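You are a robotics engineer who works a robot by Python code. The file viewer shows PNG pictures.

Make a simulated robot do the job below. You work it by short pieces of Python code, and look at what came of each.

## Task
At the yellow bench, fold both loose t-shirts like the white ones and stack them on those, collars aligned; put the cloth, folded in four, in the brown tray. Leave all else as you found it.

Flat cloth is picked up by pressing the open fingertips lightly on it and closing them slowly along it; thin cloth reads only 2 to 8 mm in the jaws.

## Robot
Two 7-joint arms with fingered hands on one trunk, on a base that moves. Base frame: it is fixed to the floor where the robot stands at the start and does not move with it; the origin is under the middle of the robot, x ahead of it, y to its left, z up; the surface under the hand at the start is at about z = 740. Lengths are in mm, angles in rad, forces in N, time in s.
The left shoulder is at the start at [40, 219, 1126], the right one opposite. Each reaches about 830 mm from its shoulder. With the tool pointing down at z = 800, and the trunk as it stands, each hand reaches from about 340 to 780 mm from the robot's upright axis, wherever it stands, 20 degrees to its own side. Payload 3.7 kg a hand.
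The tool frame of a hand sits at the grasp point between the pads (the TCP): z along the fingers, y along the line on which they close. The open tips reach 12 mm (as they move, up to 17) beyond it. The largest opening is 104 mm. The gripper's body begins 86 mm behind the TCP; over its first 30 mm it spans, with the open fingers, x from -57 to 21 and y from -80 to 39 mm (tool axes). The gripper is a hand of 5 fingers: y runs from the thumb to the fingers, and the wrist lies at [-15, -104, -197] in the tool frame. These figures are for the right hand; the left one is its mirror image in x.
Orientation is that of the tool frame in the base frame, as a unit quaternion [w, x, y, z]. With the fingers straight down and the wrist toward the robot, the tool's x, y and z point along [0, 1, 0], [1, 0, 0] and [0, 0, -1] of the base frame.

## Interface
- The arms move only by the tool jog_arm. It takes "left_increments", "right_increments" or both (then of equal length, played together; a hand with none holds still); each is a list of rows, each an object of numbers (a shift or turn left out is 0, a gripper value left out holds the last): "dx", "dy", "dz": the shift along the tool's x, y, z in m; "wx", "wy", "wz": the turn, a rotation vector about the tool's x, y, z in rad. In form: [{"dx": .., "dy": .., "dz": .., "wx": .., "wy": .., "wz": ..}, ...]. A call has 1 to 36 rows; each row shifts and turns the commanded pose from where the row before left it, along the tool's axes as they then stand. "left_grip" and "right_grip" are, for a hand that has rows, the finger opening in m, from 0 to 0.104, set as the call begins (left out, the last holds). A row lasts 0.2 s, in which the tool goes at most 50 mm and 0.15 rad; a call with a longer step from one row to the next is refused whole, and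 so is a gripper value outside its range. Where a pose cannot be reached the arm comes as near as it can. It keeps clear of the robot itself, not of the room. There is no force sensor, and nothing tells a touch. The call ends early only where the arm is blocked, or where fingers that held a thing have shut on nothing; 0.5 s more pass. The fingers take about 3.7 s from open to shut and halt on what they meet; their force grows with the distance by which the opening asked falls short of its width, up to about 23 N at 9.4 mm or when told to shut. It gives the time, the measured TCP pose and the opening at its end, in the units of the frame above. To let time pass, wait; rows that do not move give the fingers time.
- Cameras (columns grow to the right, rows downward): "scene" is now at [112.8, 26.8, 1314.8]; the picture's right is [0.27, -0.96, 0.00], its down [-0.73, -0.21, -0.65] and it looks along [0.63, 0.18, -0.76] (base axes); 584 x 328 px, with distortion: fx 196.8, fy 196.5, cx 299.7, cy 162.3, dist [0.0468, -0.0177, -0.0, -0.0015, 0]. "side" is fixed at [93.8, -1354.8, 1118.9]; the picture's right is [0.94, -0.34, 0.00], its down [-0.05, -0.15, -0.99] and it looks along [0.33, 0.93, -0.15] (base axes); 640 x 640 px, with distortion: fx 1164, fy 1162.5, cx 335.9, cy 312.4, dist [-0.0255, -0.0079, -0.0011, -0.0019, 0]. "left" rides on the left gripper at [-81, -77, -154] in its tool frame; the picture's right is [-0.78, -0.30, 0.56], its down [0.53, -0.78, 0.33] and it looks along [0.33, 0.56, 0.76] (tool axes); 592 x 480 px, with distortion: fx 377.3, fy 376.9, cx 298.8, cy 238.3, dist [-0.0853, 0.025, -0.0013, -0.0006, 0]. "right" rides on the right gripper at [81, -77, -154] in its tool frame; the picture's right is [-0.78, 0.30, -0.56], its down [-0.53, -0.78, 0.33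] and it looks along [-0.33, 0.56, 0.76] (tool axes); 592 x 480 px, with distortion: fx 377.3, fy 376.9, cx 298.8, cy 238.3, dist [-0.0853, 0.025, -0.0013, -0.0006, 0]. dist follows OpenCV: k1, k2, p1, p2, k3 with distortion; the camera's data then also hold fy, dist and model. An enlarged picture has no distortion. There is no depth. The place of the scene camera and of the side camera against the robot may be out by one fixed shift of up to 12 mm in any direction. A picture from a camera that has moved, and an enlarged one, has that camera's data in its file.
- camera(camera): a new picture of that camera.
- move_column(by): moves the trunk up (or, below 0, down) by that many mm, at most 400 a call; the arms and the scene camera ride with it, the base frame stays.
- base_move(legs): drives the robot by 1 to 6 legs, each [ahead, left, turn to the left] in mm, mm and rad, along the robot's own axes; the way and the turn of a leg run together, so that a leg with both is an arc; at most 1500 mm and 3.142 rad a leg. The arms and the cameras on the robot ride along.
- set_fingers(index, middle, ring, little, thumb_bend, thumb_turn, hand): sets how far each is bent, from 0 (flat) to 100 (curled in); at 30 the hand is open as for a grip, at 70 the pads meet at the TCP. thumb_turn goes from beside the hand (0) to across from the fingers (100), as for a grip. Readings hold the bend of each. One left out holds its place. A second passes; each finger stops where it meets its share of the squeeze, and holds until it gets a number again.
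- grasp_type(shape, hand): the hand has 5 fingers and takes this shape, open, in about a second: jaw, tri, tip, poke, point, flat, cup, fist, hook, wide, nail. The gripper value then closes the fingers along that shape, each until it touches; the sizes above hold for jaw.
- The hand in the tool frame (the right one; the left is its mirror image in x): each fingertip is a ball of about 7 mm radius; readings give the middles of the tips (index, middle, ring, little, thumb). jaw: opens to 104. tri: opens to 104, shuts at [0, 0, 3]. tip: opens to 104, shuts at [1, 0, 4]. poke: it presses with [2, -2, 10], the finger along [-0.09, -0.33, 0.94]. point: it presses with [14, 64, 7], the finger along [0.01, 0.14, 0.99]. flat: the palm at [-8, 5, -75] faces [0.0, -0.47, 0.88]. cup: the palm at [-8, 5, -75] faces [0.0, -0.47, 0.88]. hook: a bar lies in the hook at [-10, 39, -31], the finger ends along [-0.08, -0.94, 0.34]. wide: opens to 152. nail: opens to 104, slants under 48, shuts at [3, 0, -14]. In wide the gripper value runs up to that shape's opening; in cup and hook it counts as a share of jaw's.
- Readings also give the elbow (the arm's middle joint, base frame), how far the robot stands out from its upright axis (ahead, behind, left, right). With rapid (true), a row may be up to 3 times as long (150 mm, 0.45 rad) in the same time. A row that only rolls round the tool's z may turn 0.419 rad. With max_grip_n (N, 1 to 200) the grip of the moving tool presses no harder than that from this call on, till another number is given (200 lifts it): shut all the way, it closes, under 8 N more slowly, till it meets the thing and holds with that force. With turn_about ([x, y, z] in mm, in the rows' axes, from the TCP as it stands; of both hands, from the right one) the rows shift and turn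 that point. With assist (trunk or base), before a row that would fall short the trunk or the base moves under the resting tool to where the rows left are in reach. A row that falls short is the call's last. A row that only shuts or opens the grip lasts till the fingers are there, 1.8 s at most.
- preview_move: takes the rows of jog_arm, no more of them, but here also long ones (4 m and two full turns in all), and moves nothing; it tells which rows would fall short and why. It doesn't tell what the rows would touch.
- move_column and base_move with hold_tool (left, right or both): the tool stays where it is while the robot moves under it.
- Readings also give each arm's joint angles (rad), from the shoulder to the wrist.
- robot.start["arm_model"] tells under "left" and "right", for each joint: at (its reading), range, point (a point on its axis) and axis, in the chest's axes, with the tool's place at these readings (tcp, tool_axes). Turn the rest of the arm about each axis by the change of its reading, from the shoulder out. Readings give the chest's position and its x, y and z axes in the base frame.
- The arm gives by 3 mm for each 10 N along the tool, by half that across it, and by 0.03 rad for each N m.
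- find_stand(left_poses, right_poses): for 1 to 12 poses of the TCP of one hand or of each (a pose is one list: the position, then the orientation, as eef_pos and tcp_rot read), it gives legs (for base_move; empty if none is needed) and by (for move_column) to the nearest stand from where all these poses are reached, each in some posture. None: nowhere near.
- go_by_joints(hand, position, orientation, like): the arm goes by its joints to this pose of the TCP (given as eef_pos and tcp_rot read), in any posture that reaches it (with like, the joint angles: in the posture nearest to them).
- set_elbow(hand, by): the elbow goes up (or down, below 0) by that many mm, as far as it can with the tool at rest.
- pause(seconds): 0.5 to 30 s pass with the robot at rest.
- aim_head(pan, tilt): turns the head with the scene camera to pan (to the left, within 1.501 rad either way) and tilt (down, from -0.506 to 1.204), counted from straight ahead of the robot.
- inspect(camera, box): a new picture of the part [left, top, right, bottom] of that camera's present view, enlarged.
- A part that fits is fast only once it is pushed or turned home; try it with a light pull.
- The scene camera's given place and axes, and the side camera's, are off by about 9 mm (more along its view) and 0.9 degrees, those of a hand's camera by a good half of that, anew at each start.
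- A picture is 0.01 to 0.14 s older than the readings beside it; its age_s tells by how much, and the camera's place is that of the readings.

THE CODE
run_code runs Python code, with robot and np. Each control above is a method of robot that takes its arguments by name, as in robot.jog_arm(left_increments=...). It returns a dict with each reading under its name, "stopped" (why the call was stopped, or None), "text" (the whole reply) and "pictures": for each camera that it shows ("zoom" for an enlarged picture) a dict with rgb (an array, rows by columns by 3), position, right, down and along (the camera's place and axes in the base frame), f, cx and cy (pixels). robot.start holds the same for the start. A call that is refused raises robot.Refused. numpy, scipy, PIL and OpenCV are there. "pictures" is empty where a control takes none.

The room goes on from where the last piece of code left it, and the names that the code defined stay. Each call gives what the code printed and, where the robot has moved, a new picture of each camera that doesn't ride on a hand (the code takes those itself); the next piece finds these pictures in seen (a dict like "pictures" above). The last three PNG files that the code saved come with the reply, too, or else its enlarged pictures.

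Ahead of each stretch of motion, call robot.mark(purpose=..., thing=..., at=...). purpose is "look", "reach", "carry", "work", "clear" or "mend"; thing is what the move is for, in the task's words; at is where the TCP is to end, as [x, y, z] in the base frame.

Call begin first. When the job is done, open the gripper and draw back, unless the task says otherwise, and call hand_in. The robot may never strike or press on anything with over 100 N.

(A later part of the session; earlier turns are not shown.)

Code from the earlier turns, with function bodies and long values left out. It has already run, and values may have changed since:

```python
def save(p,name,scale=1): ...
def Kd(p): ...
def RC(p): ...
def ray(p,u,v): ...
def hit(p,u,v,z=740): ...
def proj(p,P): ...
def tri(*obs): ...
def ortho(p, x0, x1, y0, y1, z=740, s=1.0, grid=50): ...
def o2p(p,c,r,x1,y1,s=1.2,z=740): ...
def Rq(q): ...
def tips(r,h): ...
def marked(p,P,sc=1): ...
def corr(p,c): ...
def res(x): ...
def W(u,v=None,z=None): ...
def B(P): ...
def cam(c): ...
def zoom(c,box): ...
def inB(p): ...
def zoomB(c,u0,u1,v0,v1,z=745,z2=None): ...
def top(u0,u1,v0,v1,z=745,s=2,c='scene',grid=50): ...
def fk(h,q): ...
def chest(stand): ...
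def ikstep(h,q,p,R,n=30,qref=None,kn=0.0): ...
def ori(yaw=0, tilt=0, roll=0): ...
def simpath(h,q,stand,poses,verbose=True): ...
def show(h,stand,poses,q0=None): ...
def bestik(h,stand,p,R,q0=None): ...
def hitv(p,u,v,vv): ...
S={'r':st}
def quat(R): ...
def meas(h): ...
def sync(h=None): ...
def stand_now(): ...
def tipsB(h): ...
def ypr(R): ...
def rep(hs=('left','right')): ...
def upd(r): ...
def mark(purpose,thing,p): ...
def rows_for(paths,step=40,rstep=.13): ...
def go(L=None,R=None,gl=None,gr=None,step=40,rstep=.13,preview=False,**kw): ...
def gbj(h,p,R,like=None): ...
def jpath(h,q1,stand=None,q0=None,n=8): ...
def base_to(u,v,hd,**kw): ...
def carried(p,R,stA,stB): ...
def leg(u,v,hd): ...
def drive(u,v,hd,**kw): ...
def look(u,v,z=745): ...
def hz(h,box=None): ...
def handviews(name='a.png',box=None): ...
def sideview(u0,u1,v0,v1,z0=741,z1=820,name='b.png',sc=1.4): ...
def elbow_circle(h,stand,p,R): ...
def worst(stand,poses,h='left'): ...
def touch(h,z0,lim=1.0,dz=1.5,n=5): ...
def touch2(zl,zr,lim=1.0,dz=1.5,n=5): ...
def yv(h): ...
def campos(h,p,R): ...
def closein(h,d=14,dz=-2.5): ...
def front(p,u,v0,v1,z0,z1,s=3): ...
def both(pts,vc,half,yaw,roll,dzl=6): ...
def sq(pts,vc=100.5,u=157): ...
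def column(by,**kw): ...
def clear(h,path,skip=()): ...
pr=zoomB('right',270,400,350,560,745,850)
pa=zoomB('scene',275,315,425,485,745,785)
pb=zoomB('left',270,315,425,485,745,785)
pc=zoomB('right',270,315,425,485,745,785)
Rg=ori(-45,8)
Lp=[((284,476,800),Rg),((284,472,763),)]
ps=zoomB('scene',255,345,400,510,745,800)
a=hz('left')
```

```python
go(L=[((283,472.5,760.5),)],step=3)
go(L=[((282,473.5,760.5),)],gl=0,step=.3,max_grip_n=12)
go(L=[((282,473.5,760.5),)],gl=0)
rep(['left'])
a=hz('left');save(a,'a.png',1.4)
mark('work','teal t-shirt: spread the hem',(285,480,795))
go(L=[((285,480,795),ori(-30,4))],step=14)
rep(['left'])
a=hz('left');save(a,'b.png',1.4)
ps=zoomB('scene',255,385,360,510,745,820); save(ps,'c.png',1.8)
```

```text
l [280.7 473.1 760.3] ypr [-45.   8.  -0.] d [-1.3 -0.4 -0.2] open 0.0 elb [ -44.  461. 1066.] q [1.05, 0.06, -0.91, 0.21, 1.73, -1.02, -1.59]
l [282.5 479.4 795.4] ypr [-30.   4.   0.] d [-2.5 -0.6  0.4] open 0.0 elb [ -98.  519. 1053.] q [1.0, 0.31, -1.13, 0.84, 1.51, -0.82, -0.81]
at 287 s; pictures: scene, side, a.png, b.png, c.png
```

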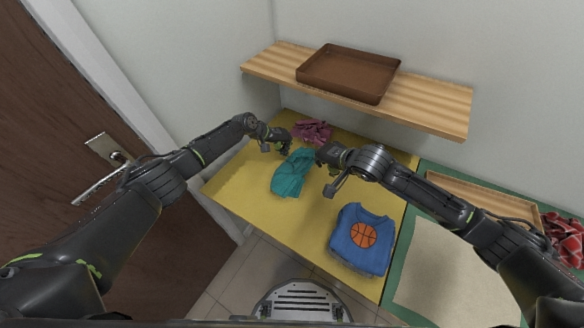

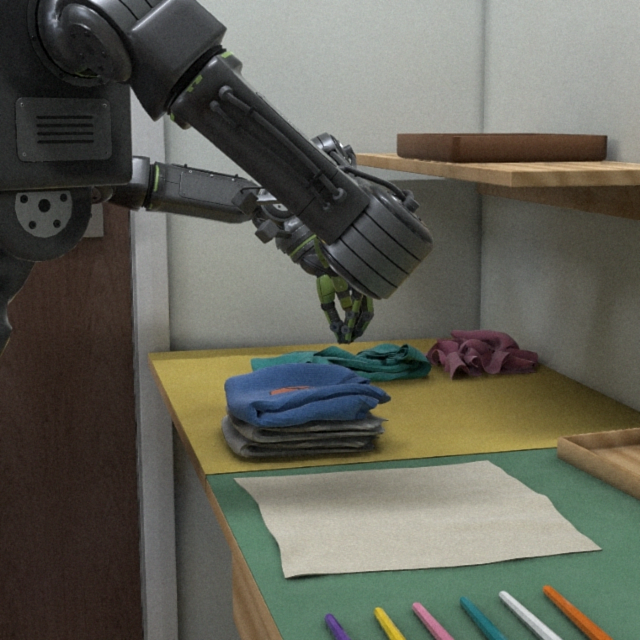

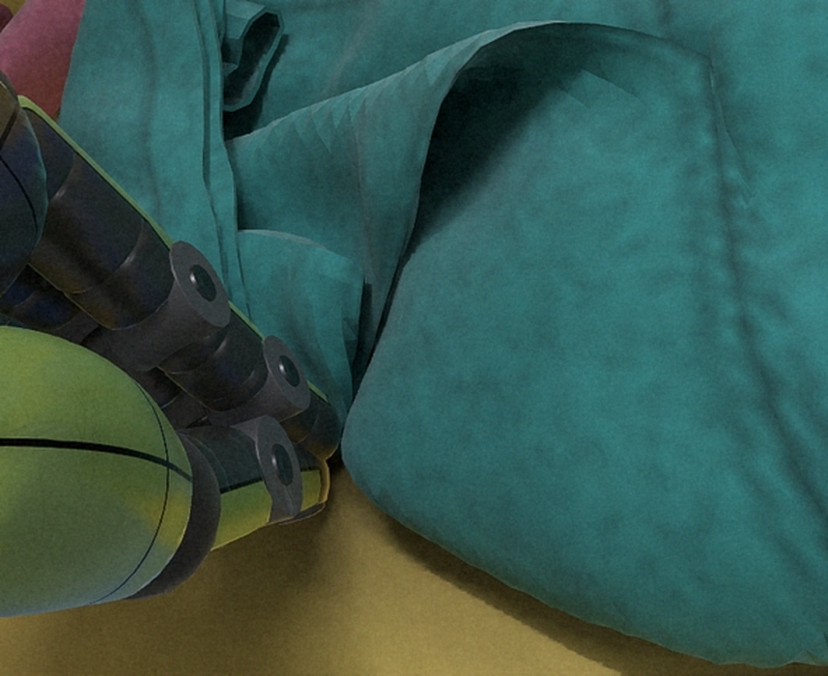

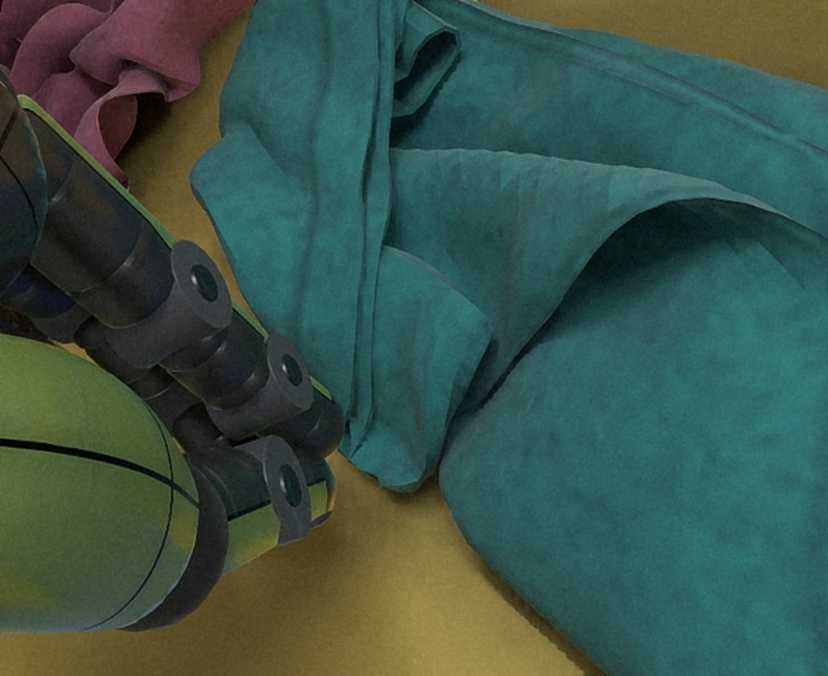

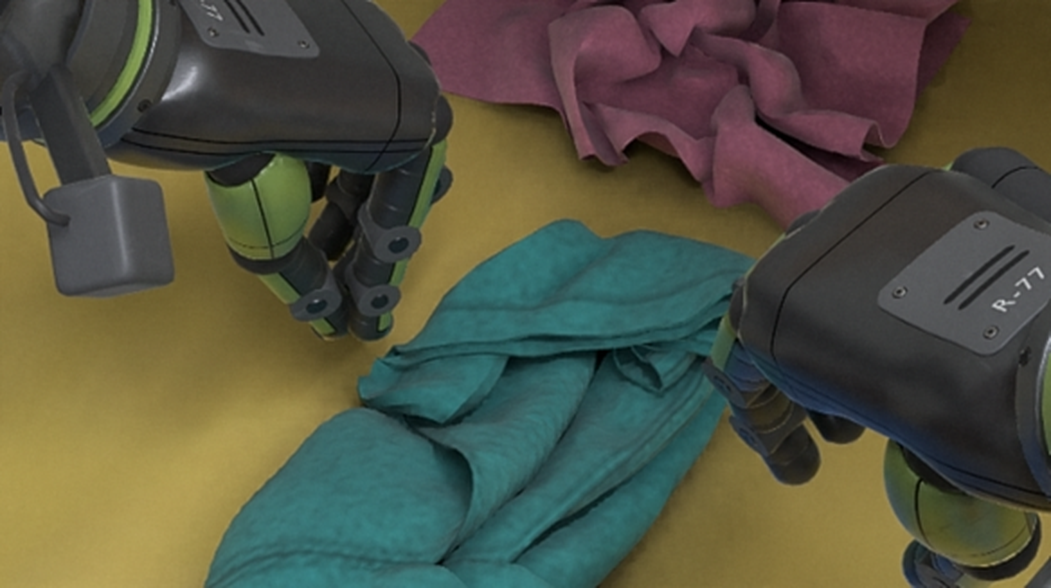

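```python
pa=zoomB('scene',265,335,415,490,745,775); save(pa,'a.png',1.8)
pb=zoomB('left',260,335,420,490,745,775); save(pb,'b.png',1.6)
pc=zoomB('right',260,335,420,490,745,775); save(pc,'c.png',1.6)
```

```text
at 290 s; pictures: a.png, b.png, c.png
```

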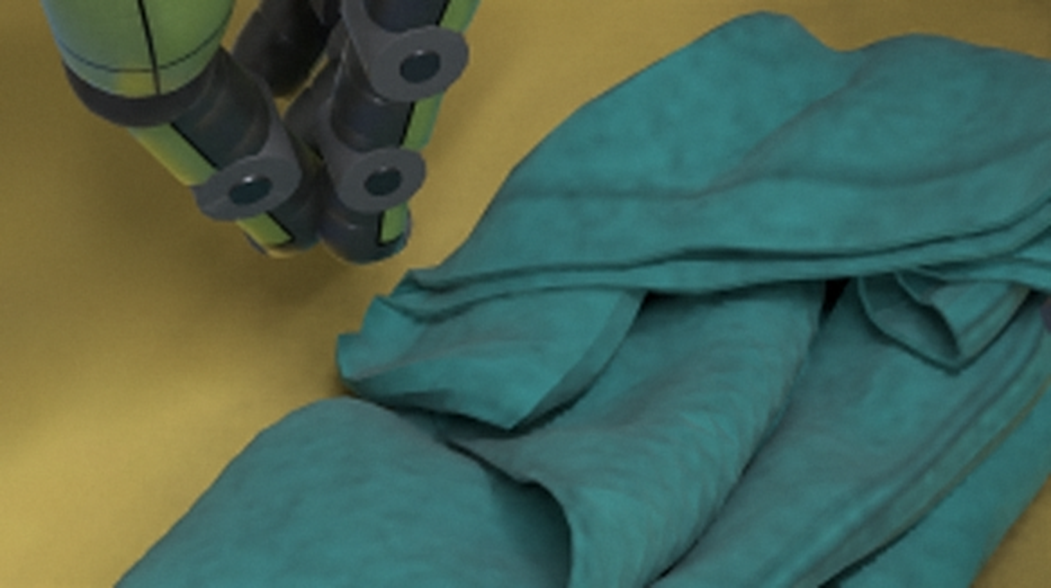

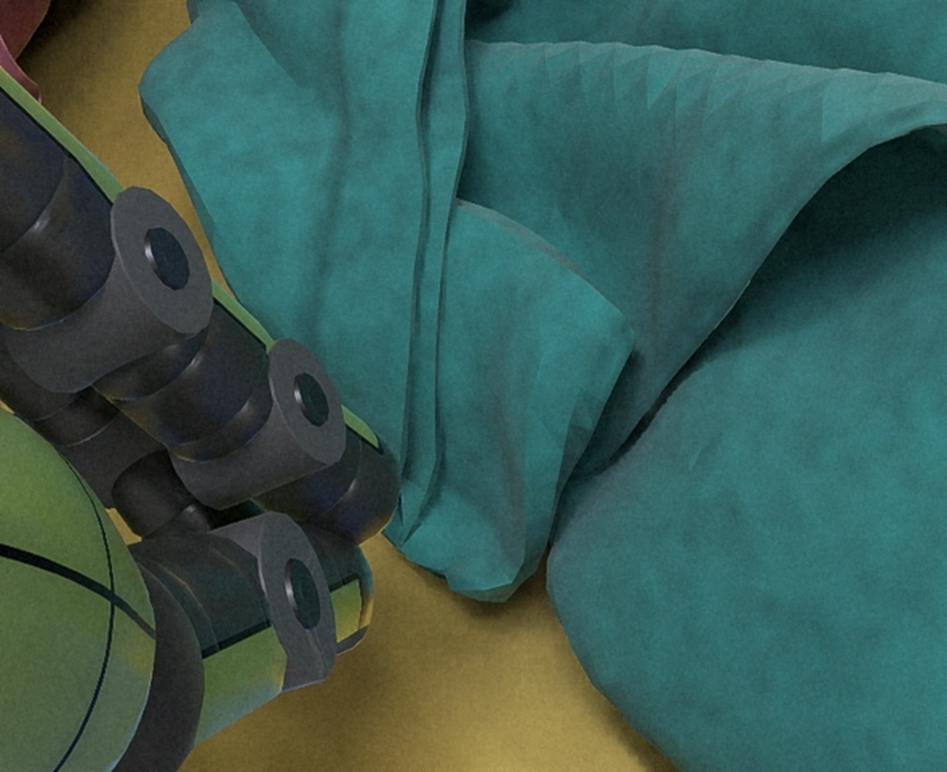

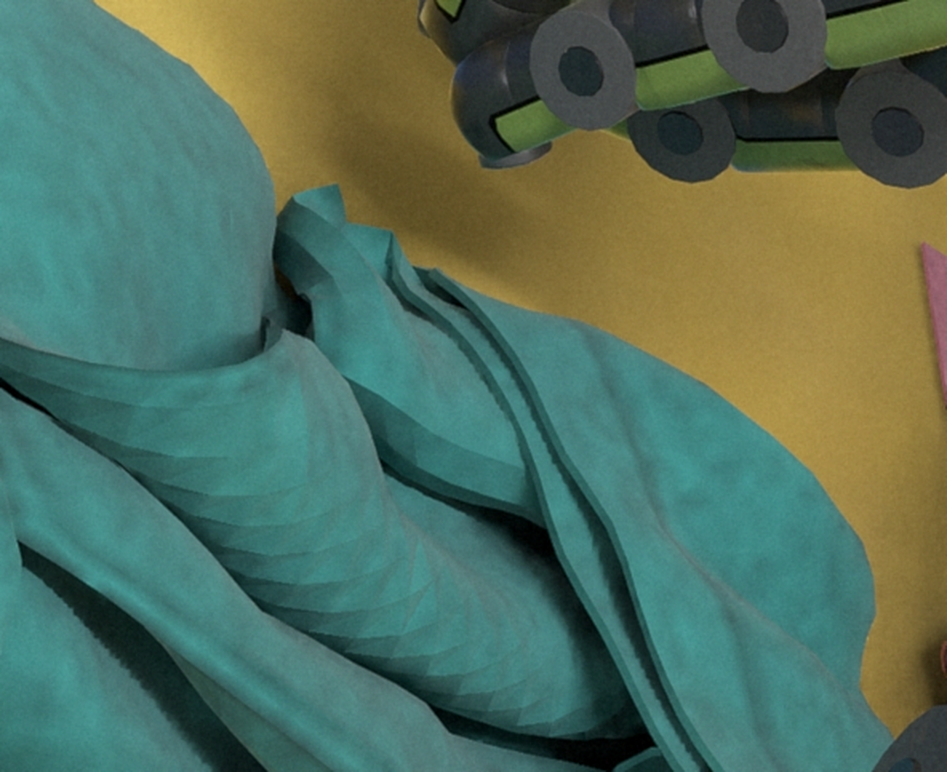

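```python
print('tip',tri((pa,338/1.8,335/1.8),(pc,338/1.6,185/1.6),(pb,450/1.6,588/1.6)))
print('tip2',tri((pa,342/1.8,378/1.8),(pc,292/1.6,198/1.6),(pb,505/1.6,600/1.6)))
print('bend',tri((pa,412/1.8,271/1.8),(pc,435/1.6,269/1.6),(pb,402/1.6,480/1.6)))
print('root',tri((pa,512/1.8,428/1.8),(pb,634/1.6,340/1.6)))
print('root2',tri((pa,645/1.8,293/1.8),(pb,457/1.6,199/1.6),(pc,528/1.6,468/1.6)))
print('body',tri((pa,445/1.8,440/1.8),(pc,264/1.6,318/1.6)))
save(np.hstack([ortho(pb,240,360,400,510,z=755,s=5,grid=10),ortho(pa,240,360,400,510,z=755,s=5,grid=10)]),'a.png')
```

```text
tip (array([276.2, 478.9, 756.9]), [np.float64(1.3006502645923315), np.float64(4.483738244487279), np.float64(3.7798083950466794)])
tip2 (array([271.7, 476.1, 752.7]), [np.float64(1.8159416066085192), np.float64(4.180506652964798), np.float64(3.303867910385987)])
bend (array([289.6, 471.9, 761. ]), [np.float64(1.5272578369841312), np.float64(4.15101227878865), np.float64(2.7202795392604355)])
root (array([271.9, 440.4, 764.1]), [np.float64(1.221333931675853), np.float64(1.2213339316759049)])
root2 (array([297.3, 435.7, 772.7]), [np.float64(3.38106469244856), np.float64(3.3126154329343827), np.float64(4.91798449885661)])
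body (array([263.7, 450.5, 758.3]), [np.float64(2.6314674359723633), np.float64(2.631467435972398)])
at 290 s; pictures: a.png
```

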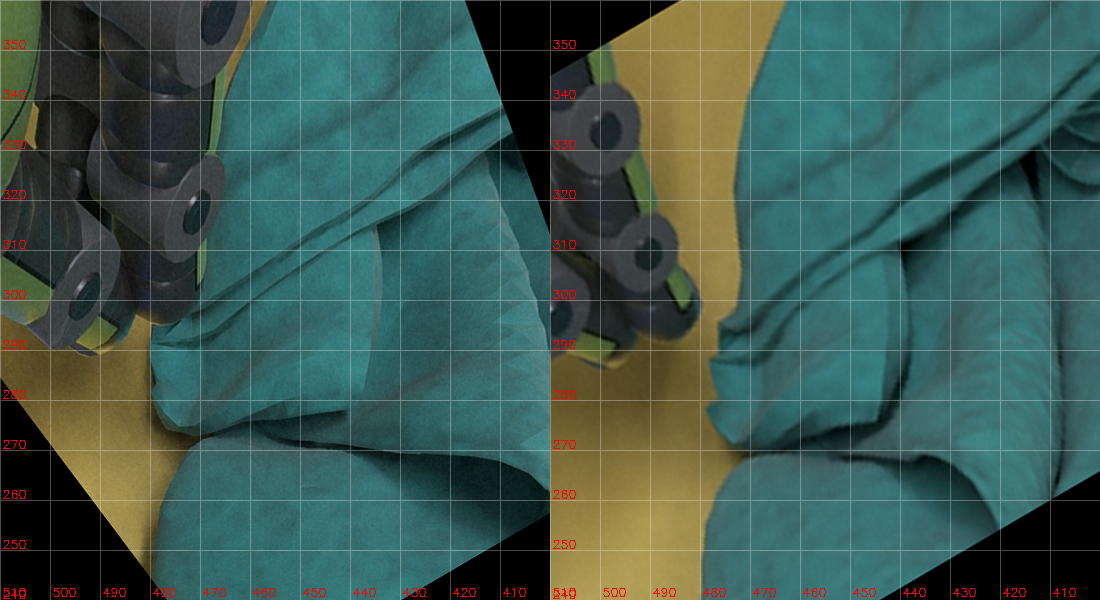

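```python
mark('mend','teal t-shirt left hem corner',(285,466,761))
column(-70,hold_tool='both')
Rg=ori(-55,10,12)
Lp=[((285,467,788),Rg),((285,466,766),Rg)]
clear('left',Lp);print(worst(stand_now(),Lp))
go(L=Lp,gl=38,step=[4,10])
touch('left',762.5,n=4)
rep();print(tipsB('left').round(1))
a=hz('left');save(a,'a.png',1.5)
ps=zoomB('scene',255,345,400,510,745,800); save(ps,'b.png',1.8)
```

```text
stand [-215.8  111.7   28.5 1141.4] None
left clearance (48, 'bench', 1)
[(556, 564), (548, 571)]
left 762.5 762.8 1.8
l [286.1 465.8 762.8] ypr [-55.  10.  12.] d [ 1.1 -0.2  0.3] open 38.2 elb [-99. 521. 984.] q [1.0, 0.31, -1.0, 0.84, 1.69, -0.98, -1.43]
r [229.8 280.8 879.7] ypr [ 70.   8. -12.] d [-0.2 -0.3 -0.6] open 29.9 elb [ 174. -108.  953.] q [0.76, 0.58, -0.91, 2.1, 0.56, -1.32, 0.33]
[[296.1 441.3 761.8]
 [309.6 450.4 765.1]
 [322.8 459.7 773.3]
 [332.4 466.3 788.3]
 [272.4 488.3 755.5]]
at 295 s; pictures: scene, side, a.png, b.png
```

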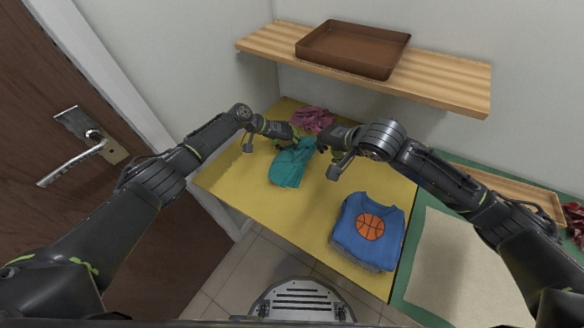

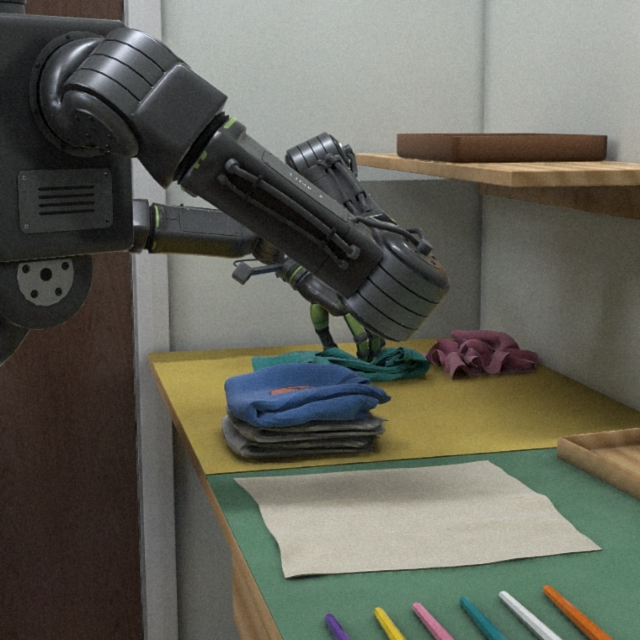

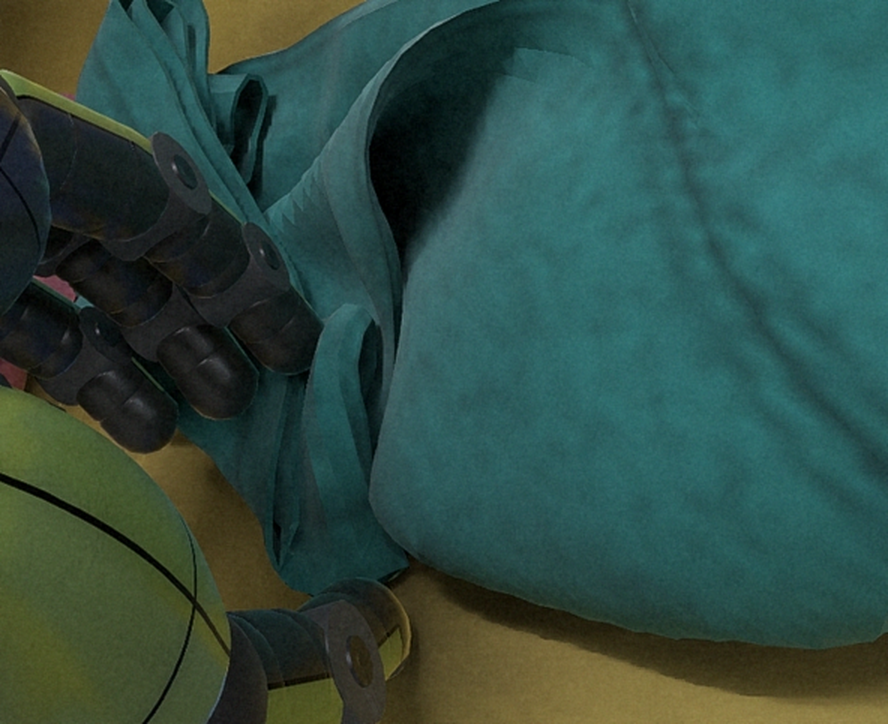

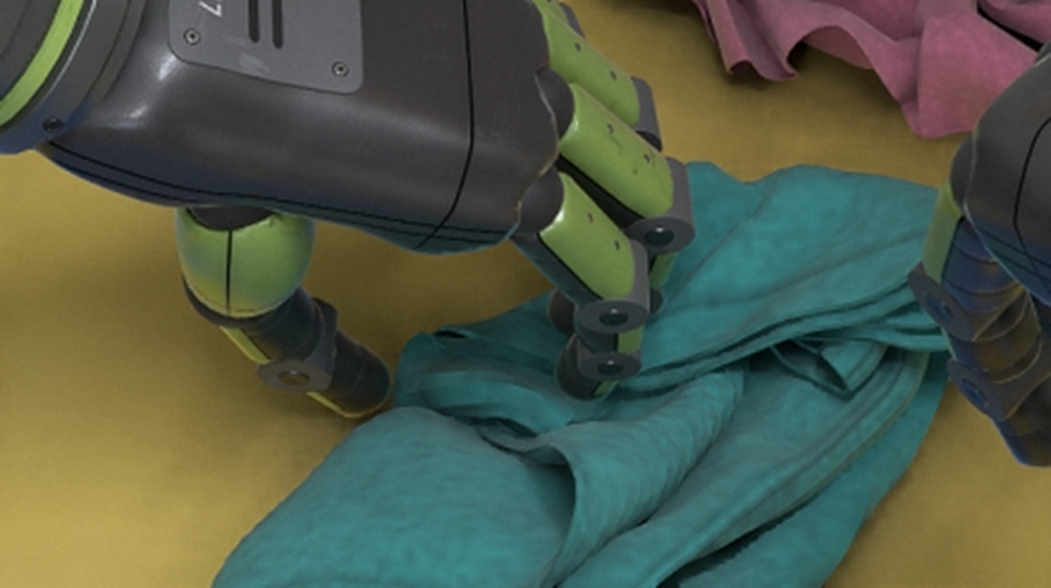

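```python
p=closein('left',7,-2.5)
go(L=[(p,)],gl=0,step=1.5,max_grip_n=12)
go(L=[(p,)],gl=0)
rep(['left'])
a=hz('left');save(a,'a.png',1.4)
mark('work','teal t-shirt: spread the hem',(292,474,795))
go(L=[((292,474,795),ori(-40,5,8))],step=14)
rep(['left'])
a=hz('left');save(a,'b.png',1.4)
ps=zoomB('scene',255,385,360,510,745,820); save(ps,'c.png',1.8)
```

```text
l [291.1 458.4 763.3] ypr [-55.  11.  12.] d [ 2.4 -1.8  3. ] open 0.0 elb [-95. 516. 984.] q [1.0, 0.29, -1.0, 0.83, 1.68, -0.98, -1.43]
l [293.5 473.6 792.8] ypr [-40.   5.   8.] d [ 1.5 -0.4 -2.2] open 0.0 elb [-102.  540. 1007.] q [1.08, 0.38, -1.14, 1.02, 1.5, -0.88, -0.87]
at 298 s; pictures: scene, side, a.png, b.png, c.png
```

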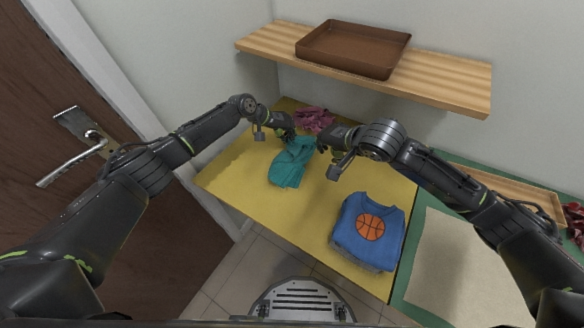

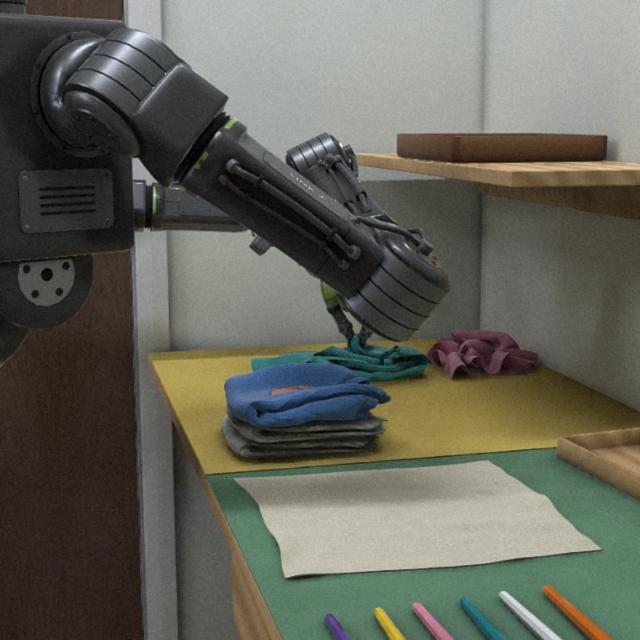

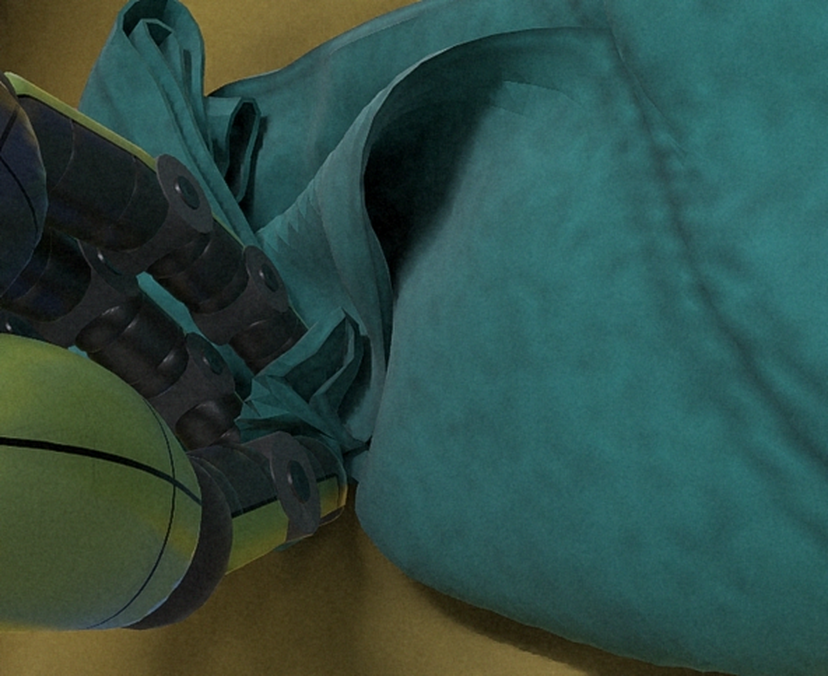

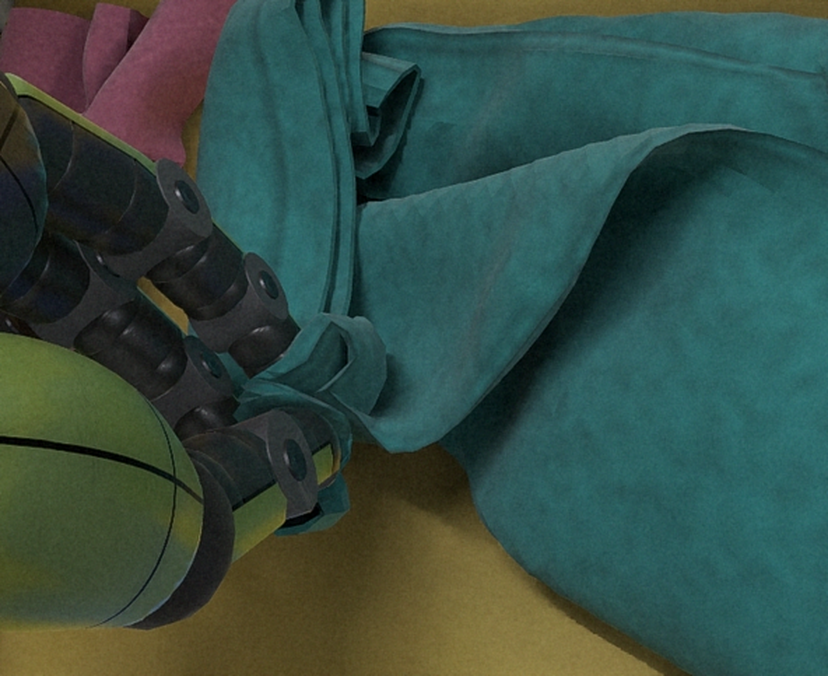

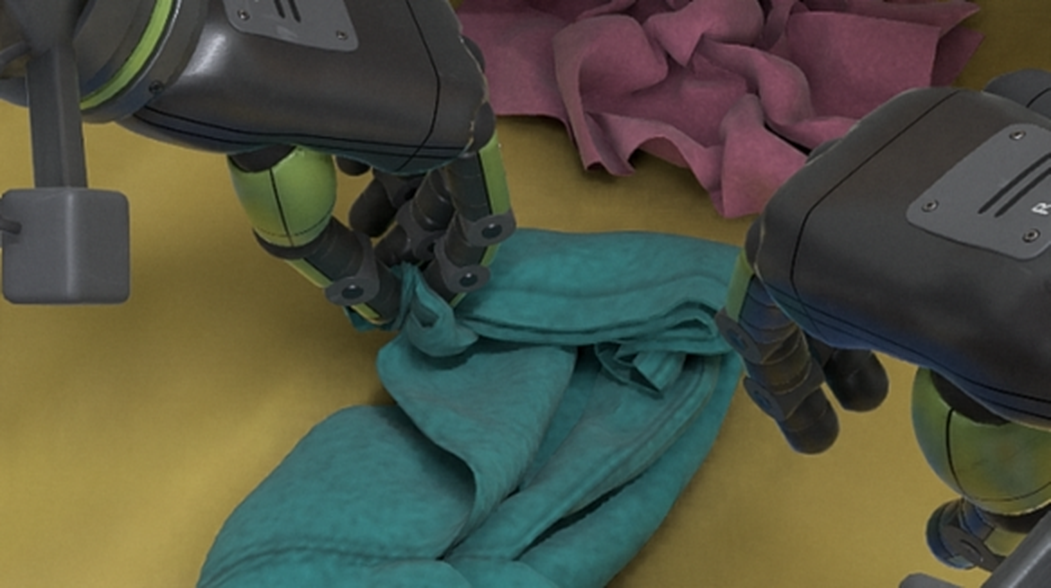

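```python
mark('work','teal t-shirt: spread the hem',(315,530,850))
Lp=[((302,495,822),ori(-20,3,4)),((315,530,850),ori(0))]
clear('left',Lp);print(worst(stand_now(),Lp))
go(L=Lp,step=18,gl=0)
rep(['left'])
a=inB(cam('left'));save(a,'a.png',1.6)
pr=zoomB('right',250,400,350,560,745,850);save(pr,'b.png',1.6)
ps=zoomB('scene',250,385,355,550,750,850); save(ps,'c.png',1.8)
```

```text
left clearance (57, 'shelf', 1)
[(563, 543), (557, 554)]
l [316.8 529.8 847.4] ypr [-0. -0. -0.] d [ 1.8 -0.2 -2.6] open 0.0 elb [ -83.  543. 1046.] q [1.22, 0.36, -1.18, 0.99, 1.12, -0.96, 0.07]
at 300 s; pictures: scene, side, a.png, b.png, c.png
```

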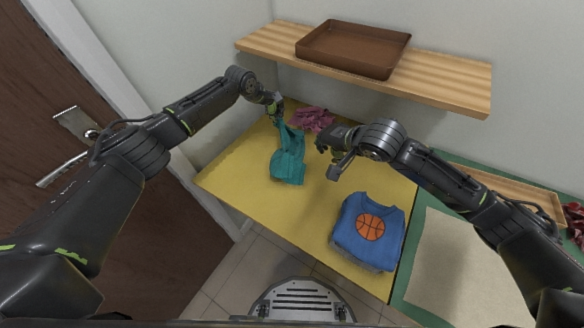

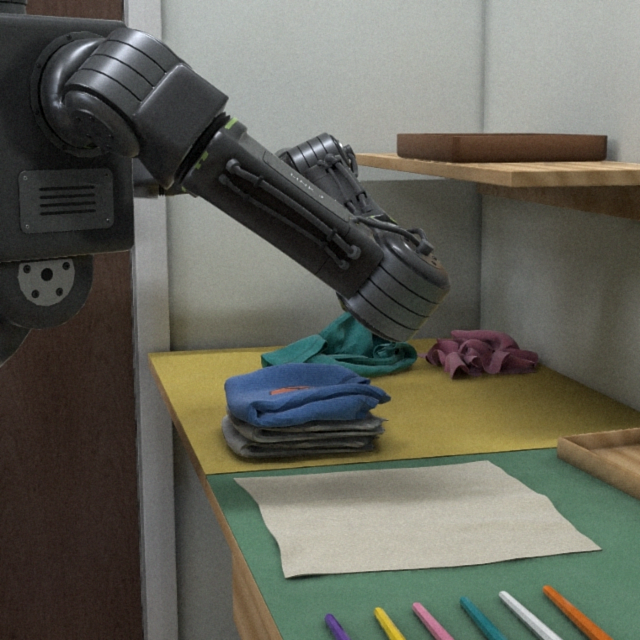

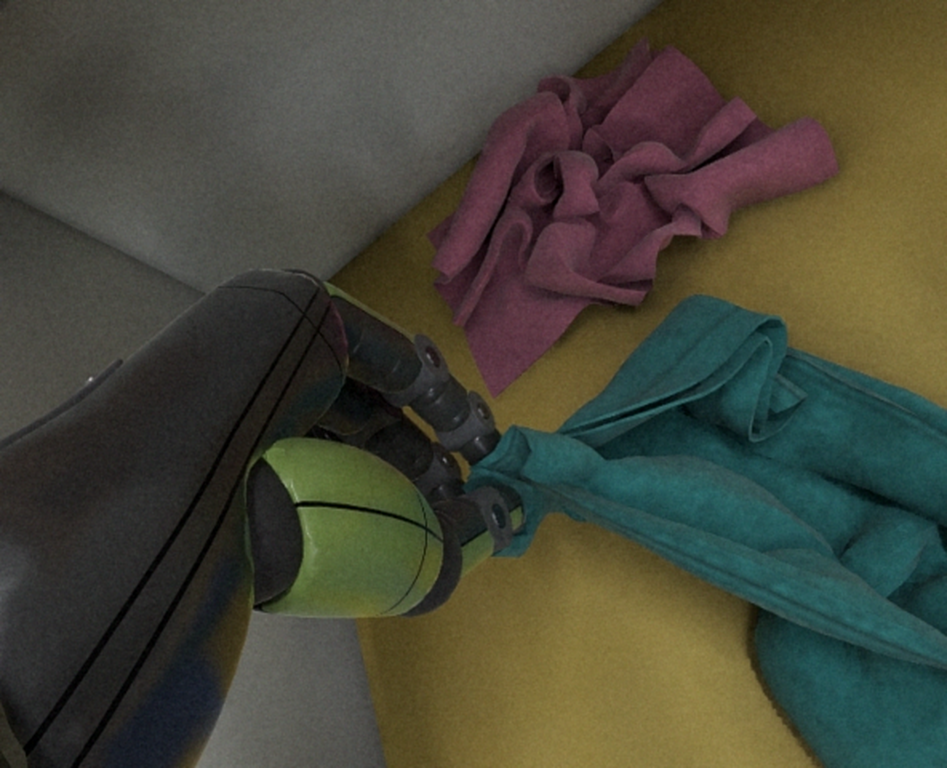

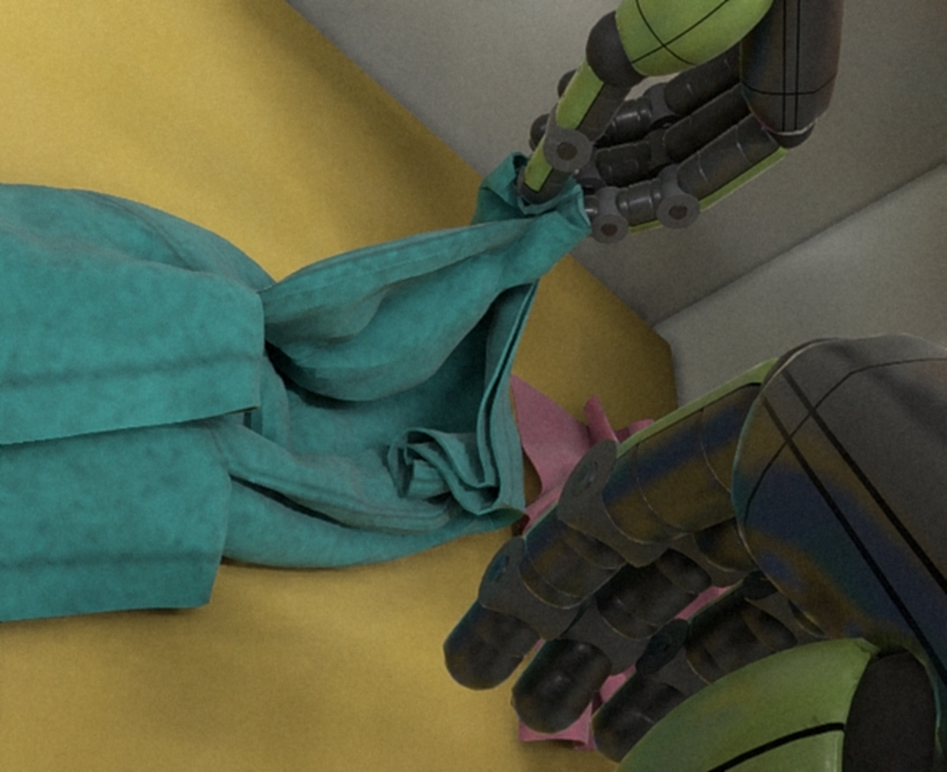

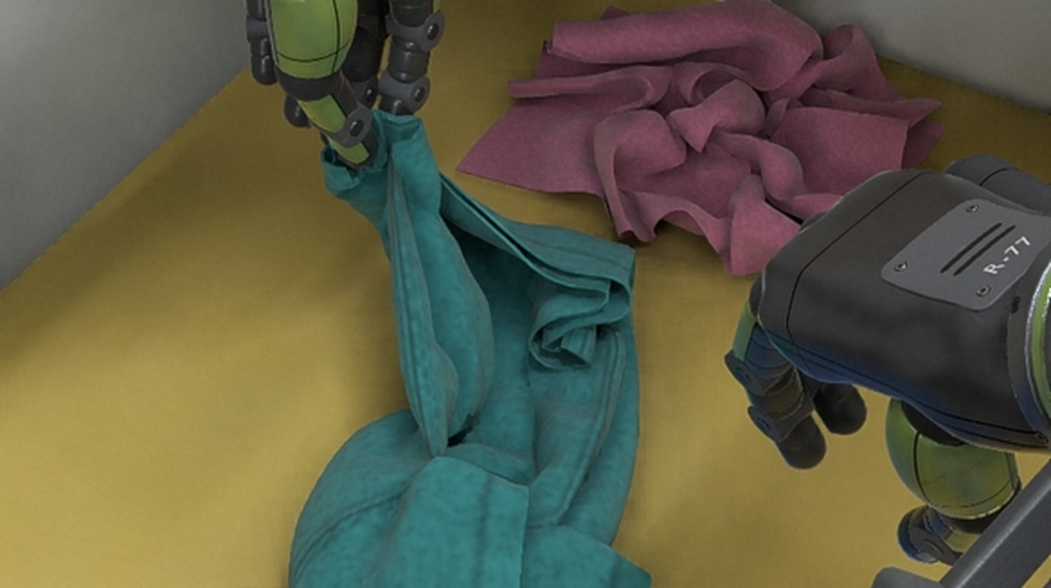

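```python
pa=zoomB('scene',285,360,395,460,750,790); save(pa,'a.png',1.8)
pb=zoomB('left',280,360,395,460,750,790); save(pb,'b.png',1.6)
pc=zoomB('right',280,360,395,460,750,790); save(pc,'c.png',1.6)
print(S['r']['text'][:1500])
```

```text
time: 300.2
left_eef_pos: [735.0, 323.1, 847.4]
left_tcp_rot: [0.0, 0.741, 0.672, -0.002]
left_opening: 0.0
left_shape: jaw
left_bend: [66.0, 70.0, 71.0, 71.0, 70.0, 100.0]
left_fingertips: [[-6.4, 14.2, 2.8], [11.6, 4.2, 5.2], [27.5, 3.0, 0.7], [43.4, 4.7, -12.1], [-2.1, -1.9, 2.3]]
left_joint angles: [1.223, 0.358, -1.183, 0.991, 1.121, -0.958, 0.066]
left_elbow: [338.0, 375.1, 1045.9]
right_eef_pos: [624.8, 83.8, 879.6]
right_tcp_rot: [0.116, 0.212, 0.969, 0.046]
right_opening: 29.9
right_shape: jaw
right_bend: [59.0, 59.0, 58.0, 59.0, 59.0, 100.0]
right_fingertips: [[5.6, 20.6, 4.3], [-10.7, 21.8, 3.8], [-28.5, 23.0, 0.9], [-42.2, 25.4, -12.8], [0.2, -22.4, 3.3]]
right_joint angles: [0.763, 0.586, -0.908, 2.1, 0.562, -1.321, 0.33]
right_elbow: [531.9, -298.2, 952.9]
left joints allow a turn about the tool's z of: [0.524, -1.571]
trunk travel left (down, up): [-379.0, 92.0]
robot x, y, heading: [162.6, -43.5, 0.401]
stands out: [720.0, 360.0, 390.0, 460.0]
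chest position: [165.0, -41.8, 1141.5]
chest axes: [[0.9174, 0.3979, -0.0027], [-0.3979, 0.9174, 0.0002], [0.0026, 0.0009, 1.0]]
head pan, tilt: [0.04, 0.911]
at 300 s; pictures: a.png, b.png, c.png
```

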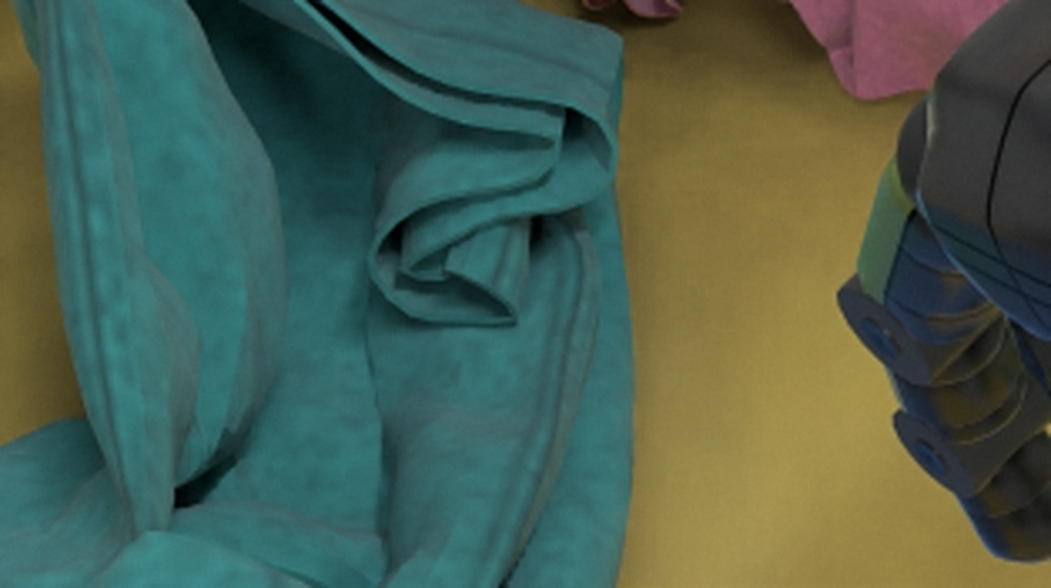

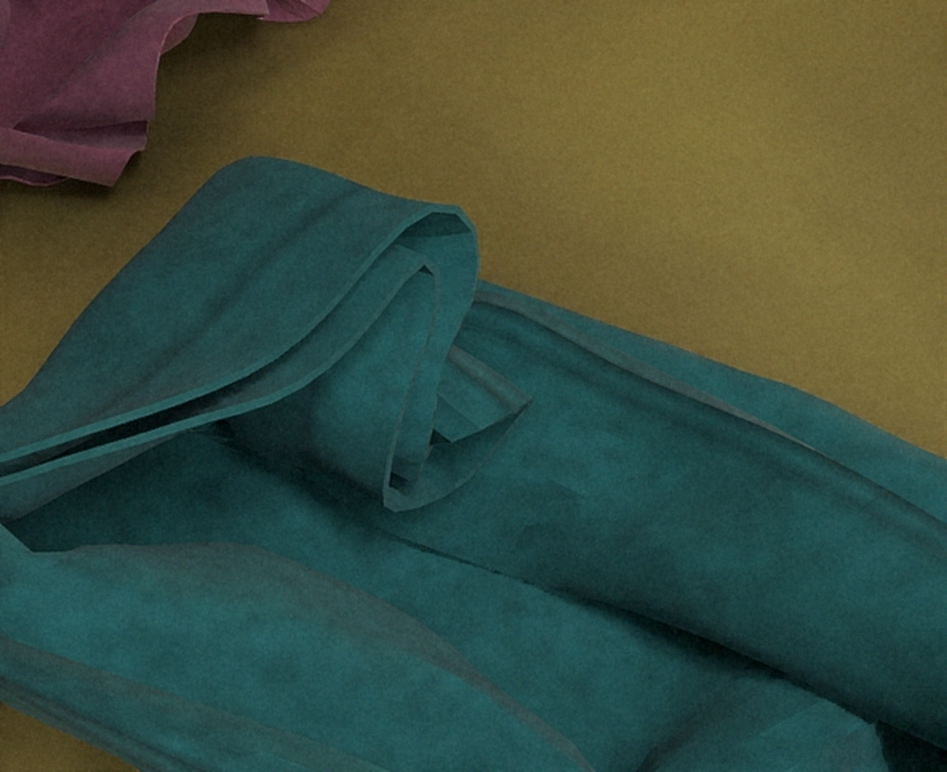

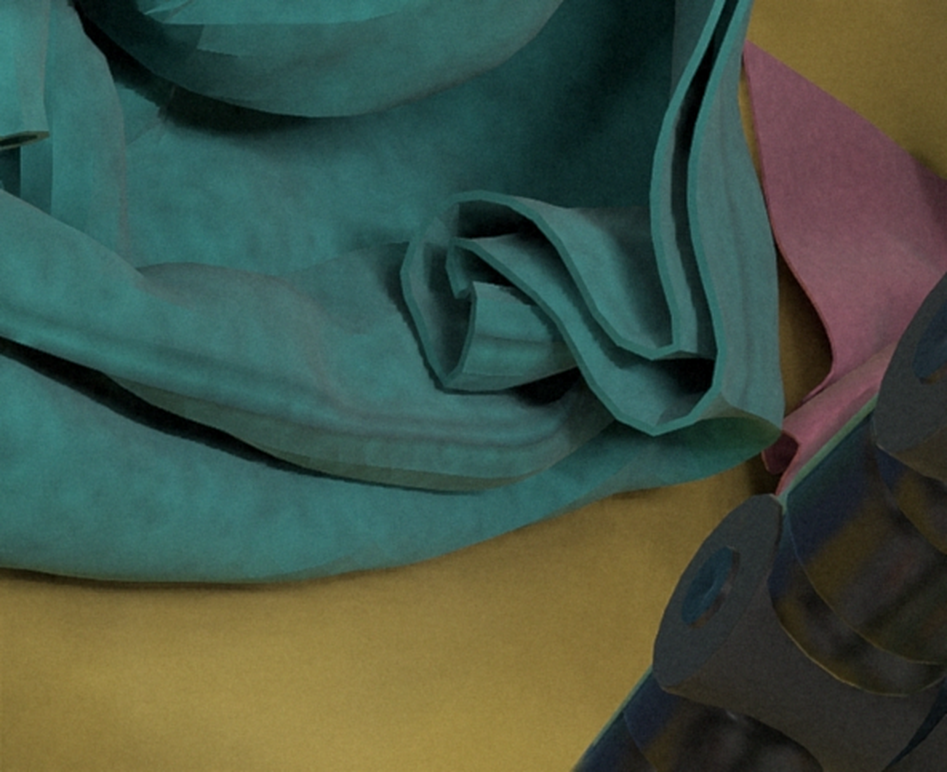

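```python
print('B',tri((pa,515/1.8,322/1.8),(pb,531/1.6,401/1.6),(pc,443/1.6,388/1.6)))
print('B in',tri((pa,447/1.8,270/1.8),(pb,452/1.6,441/1.6),(pc,472/1.6,283/1.6)))
print('lbend top',tri((pa,378/1.8,235/1.8),(pb,386/1.6,495/1.6),(pc,470/1.6,192/1.6)))
print('lbend low',tri((pa,385/1.8,300/1.8),(pb,425/1.6,503/1.6),(pc,402/1.6,265/1.6)))
print('rbend',tri((pa,612/1.8,170/1.8),(pb,462/1.6,208/1.6),(pc,672/1.6,430/1.6)))
print('inner rbend',tri((pa,558/1.8,140/1.8),(pb,432/1.6,270/1.6),(pc,655/1.6,358/1.6)))
print('seam root',tri((pa,527/1.8,220/1.8),(pb,450/1.6,345/1.6),(pc,565/1.6,345/1.6)))
save(np.hstack([ortho(pb,270,380,380,470,z=768,s=5,grid=10),ortho(pa,270,380,380,470,z=768,s=5,grid=10)]),'a.png')
```

```text
B (array([321.7, 433.1, 762.4]), [np.float64(0.8954267728837519), np.float64(2.874977985999452), np.float64(3.75010903243588)])
B in (array([319.9, 445.6, 769.6]), [np.float64(1.3878481437689003), np.float64(2.651452064808115), np.float64(3.9747099526679697)])
lbend top (array([316.9, 457.5, 773. ]), [np.float64(2.2357673121001733), np.float64(2.2061262496881033), np.float64(4.429884459214946)])
lbend low (array([317.4, 454.4, 758.4]), [np.float64(1.5291057676491948), np.float64(2.756677400837895), np.float64(3.3968508496513805)])
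rbend (array([343.4, 426.6, 784. ]), [np.float64(1.078694909783959), np.float64(4.110812794041759), np.float64(3.6615675595989314)])
inner rbend (array([337.9, 434.8, 787.5]), [np.float64(2.06048881299876), np.float64(2.2066581143464084), np.float64(4.172116126637321)])
seam root (array([330.9, 437.6, 776. ]), [np.float64(2.0534011111792236), np.float64(2.175090231961356), np.float64(3.930205741787574)])
at 300 s; pictures: a.png
```

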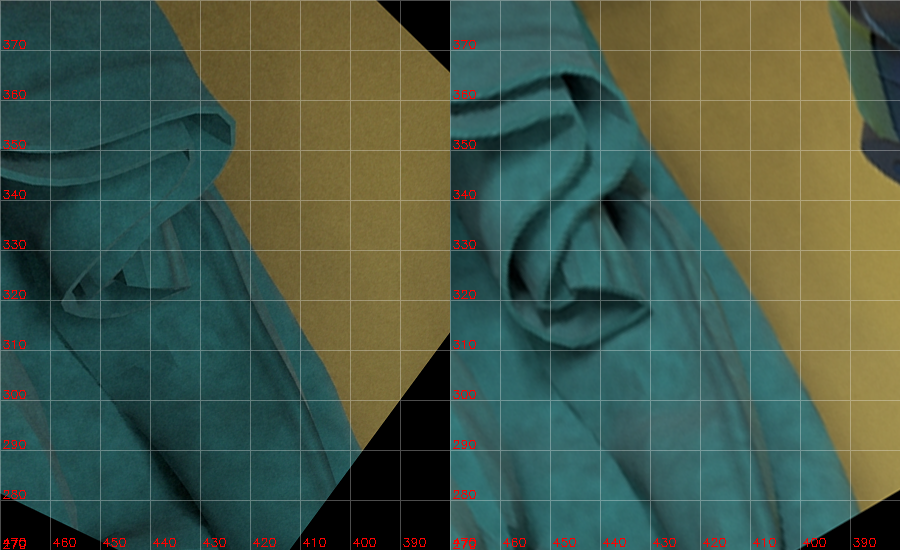

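```python
Rg=ori(100,8,-35)
G=np.array([329,447,765.])
Rp=[((255,370,850),ori(88,8,-25)),(G-45*Rg[:,2],Rg),(G,Rg)]
print(Rp[1][0]);clear('right',Rp);print(worst(stand_now(),Rp,'right'))
go(R=Rp,preview=True)
mark('reach','teal t-shirt right hem corner',G)
upd(robot.grasp_type(shape='tip',hand='right'))
go(R=Rp[:2],L=[((320,538,838),ori(0))],gr=36,step=18)
rep();print(S['r']['right_fingertips']);print(tipsB('right').round(1))
b=hz('right');save(b,'a.png',1.5)
pb=zoomB('left',260,370,390,500,750,820); save(pb,'b.png',1.5)
```

```text
[304.9 436.4 801.5]
right clearance (44, 'bench', 2)
[(254, 422), (245, 509), (231, 545)]
8 rows: every row is in reach
l [320.8 538.1 835.6] ypr [-0. -0. -0.] d [ 0.8  0.1 -2.4] open 0.0 elb [ -79.  538. 1043.] q [1.21, 0.34, -1.18, 0.92, 1.14, -0.93, 0.01]
r [305.4 436.5 800.9] ypr [100.   8. -35.] d [ 0.5  0.1 -0.6] open 37.5 elb [180.   2. 967.] q [0.95, 0.28, -1.19, 1.33, 0.66, -0.66, -0.42]
[[-0.6, 25.2, 4.2], [-9.5, -3.4, -46.9], [-25.5, -7.0, -55.0], [-36.5, -7.9, -62.9], [0.2, -26.2, 3.1]]
[[301.9 461.8 800.7]
 [288.8 423.7 844. ]
 [298.3 420.6 859.4]
 [303.1 419.4 872. ]
 [313.4 412.  795.3]]
at 304 s; pictures: scene, side, a.png, b.png
```

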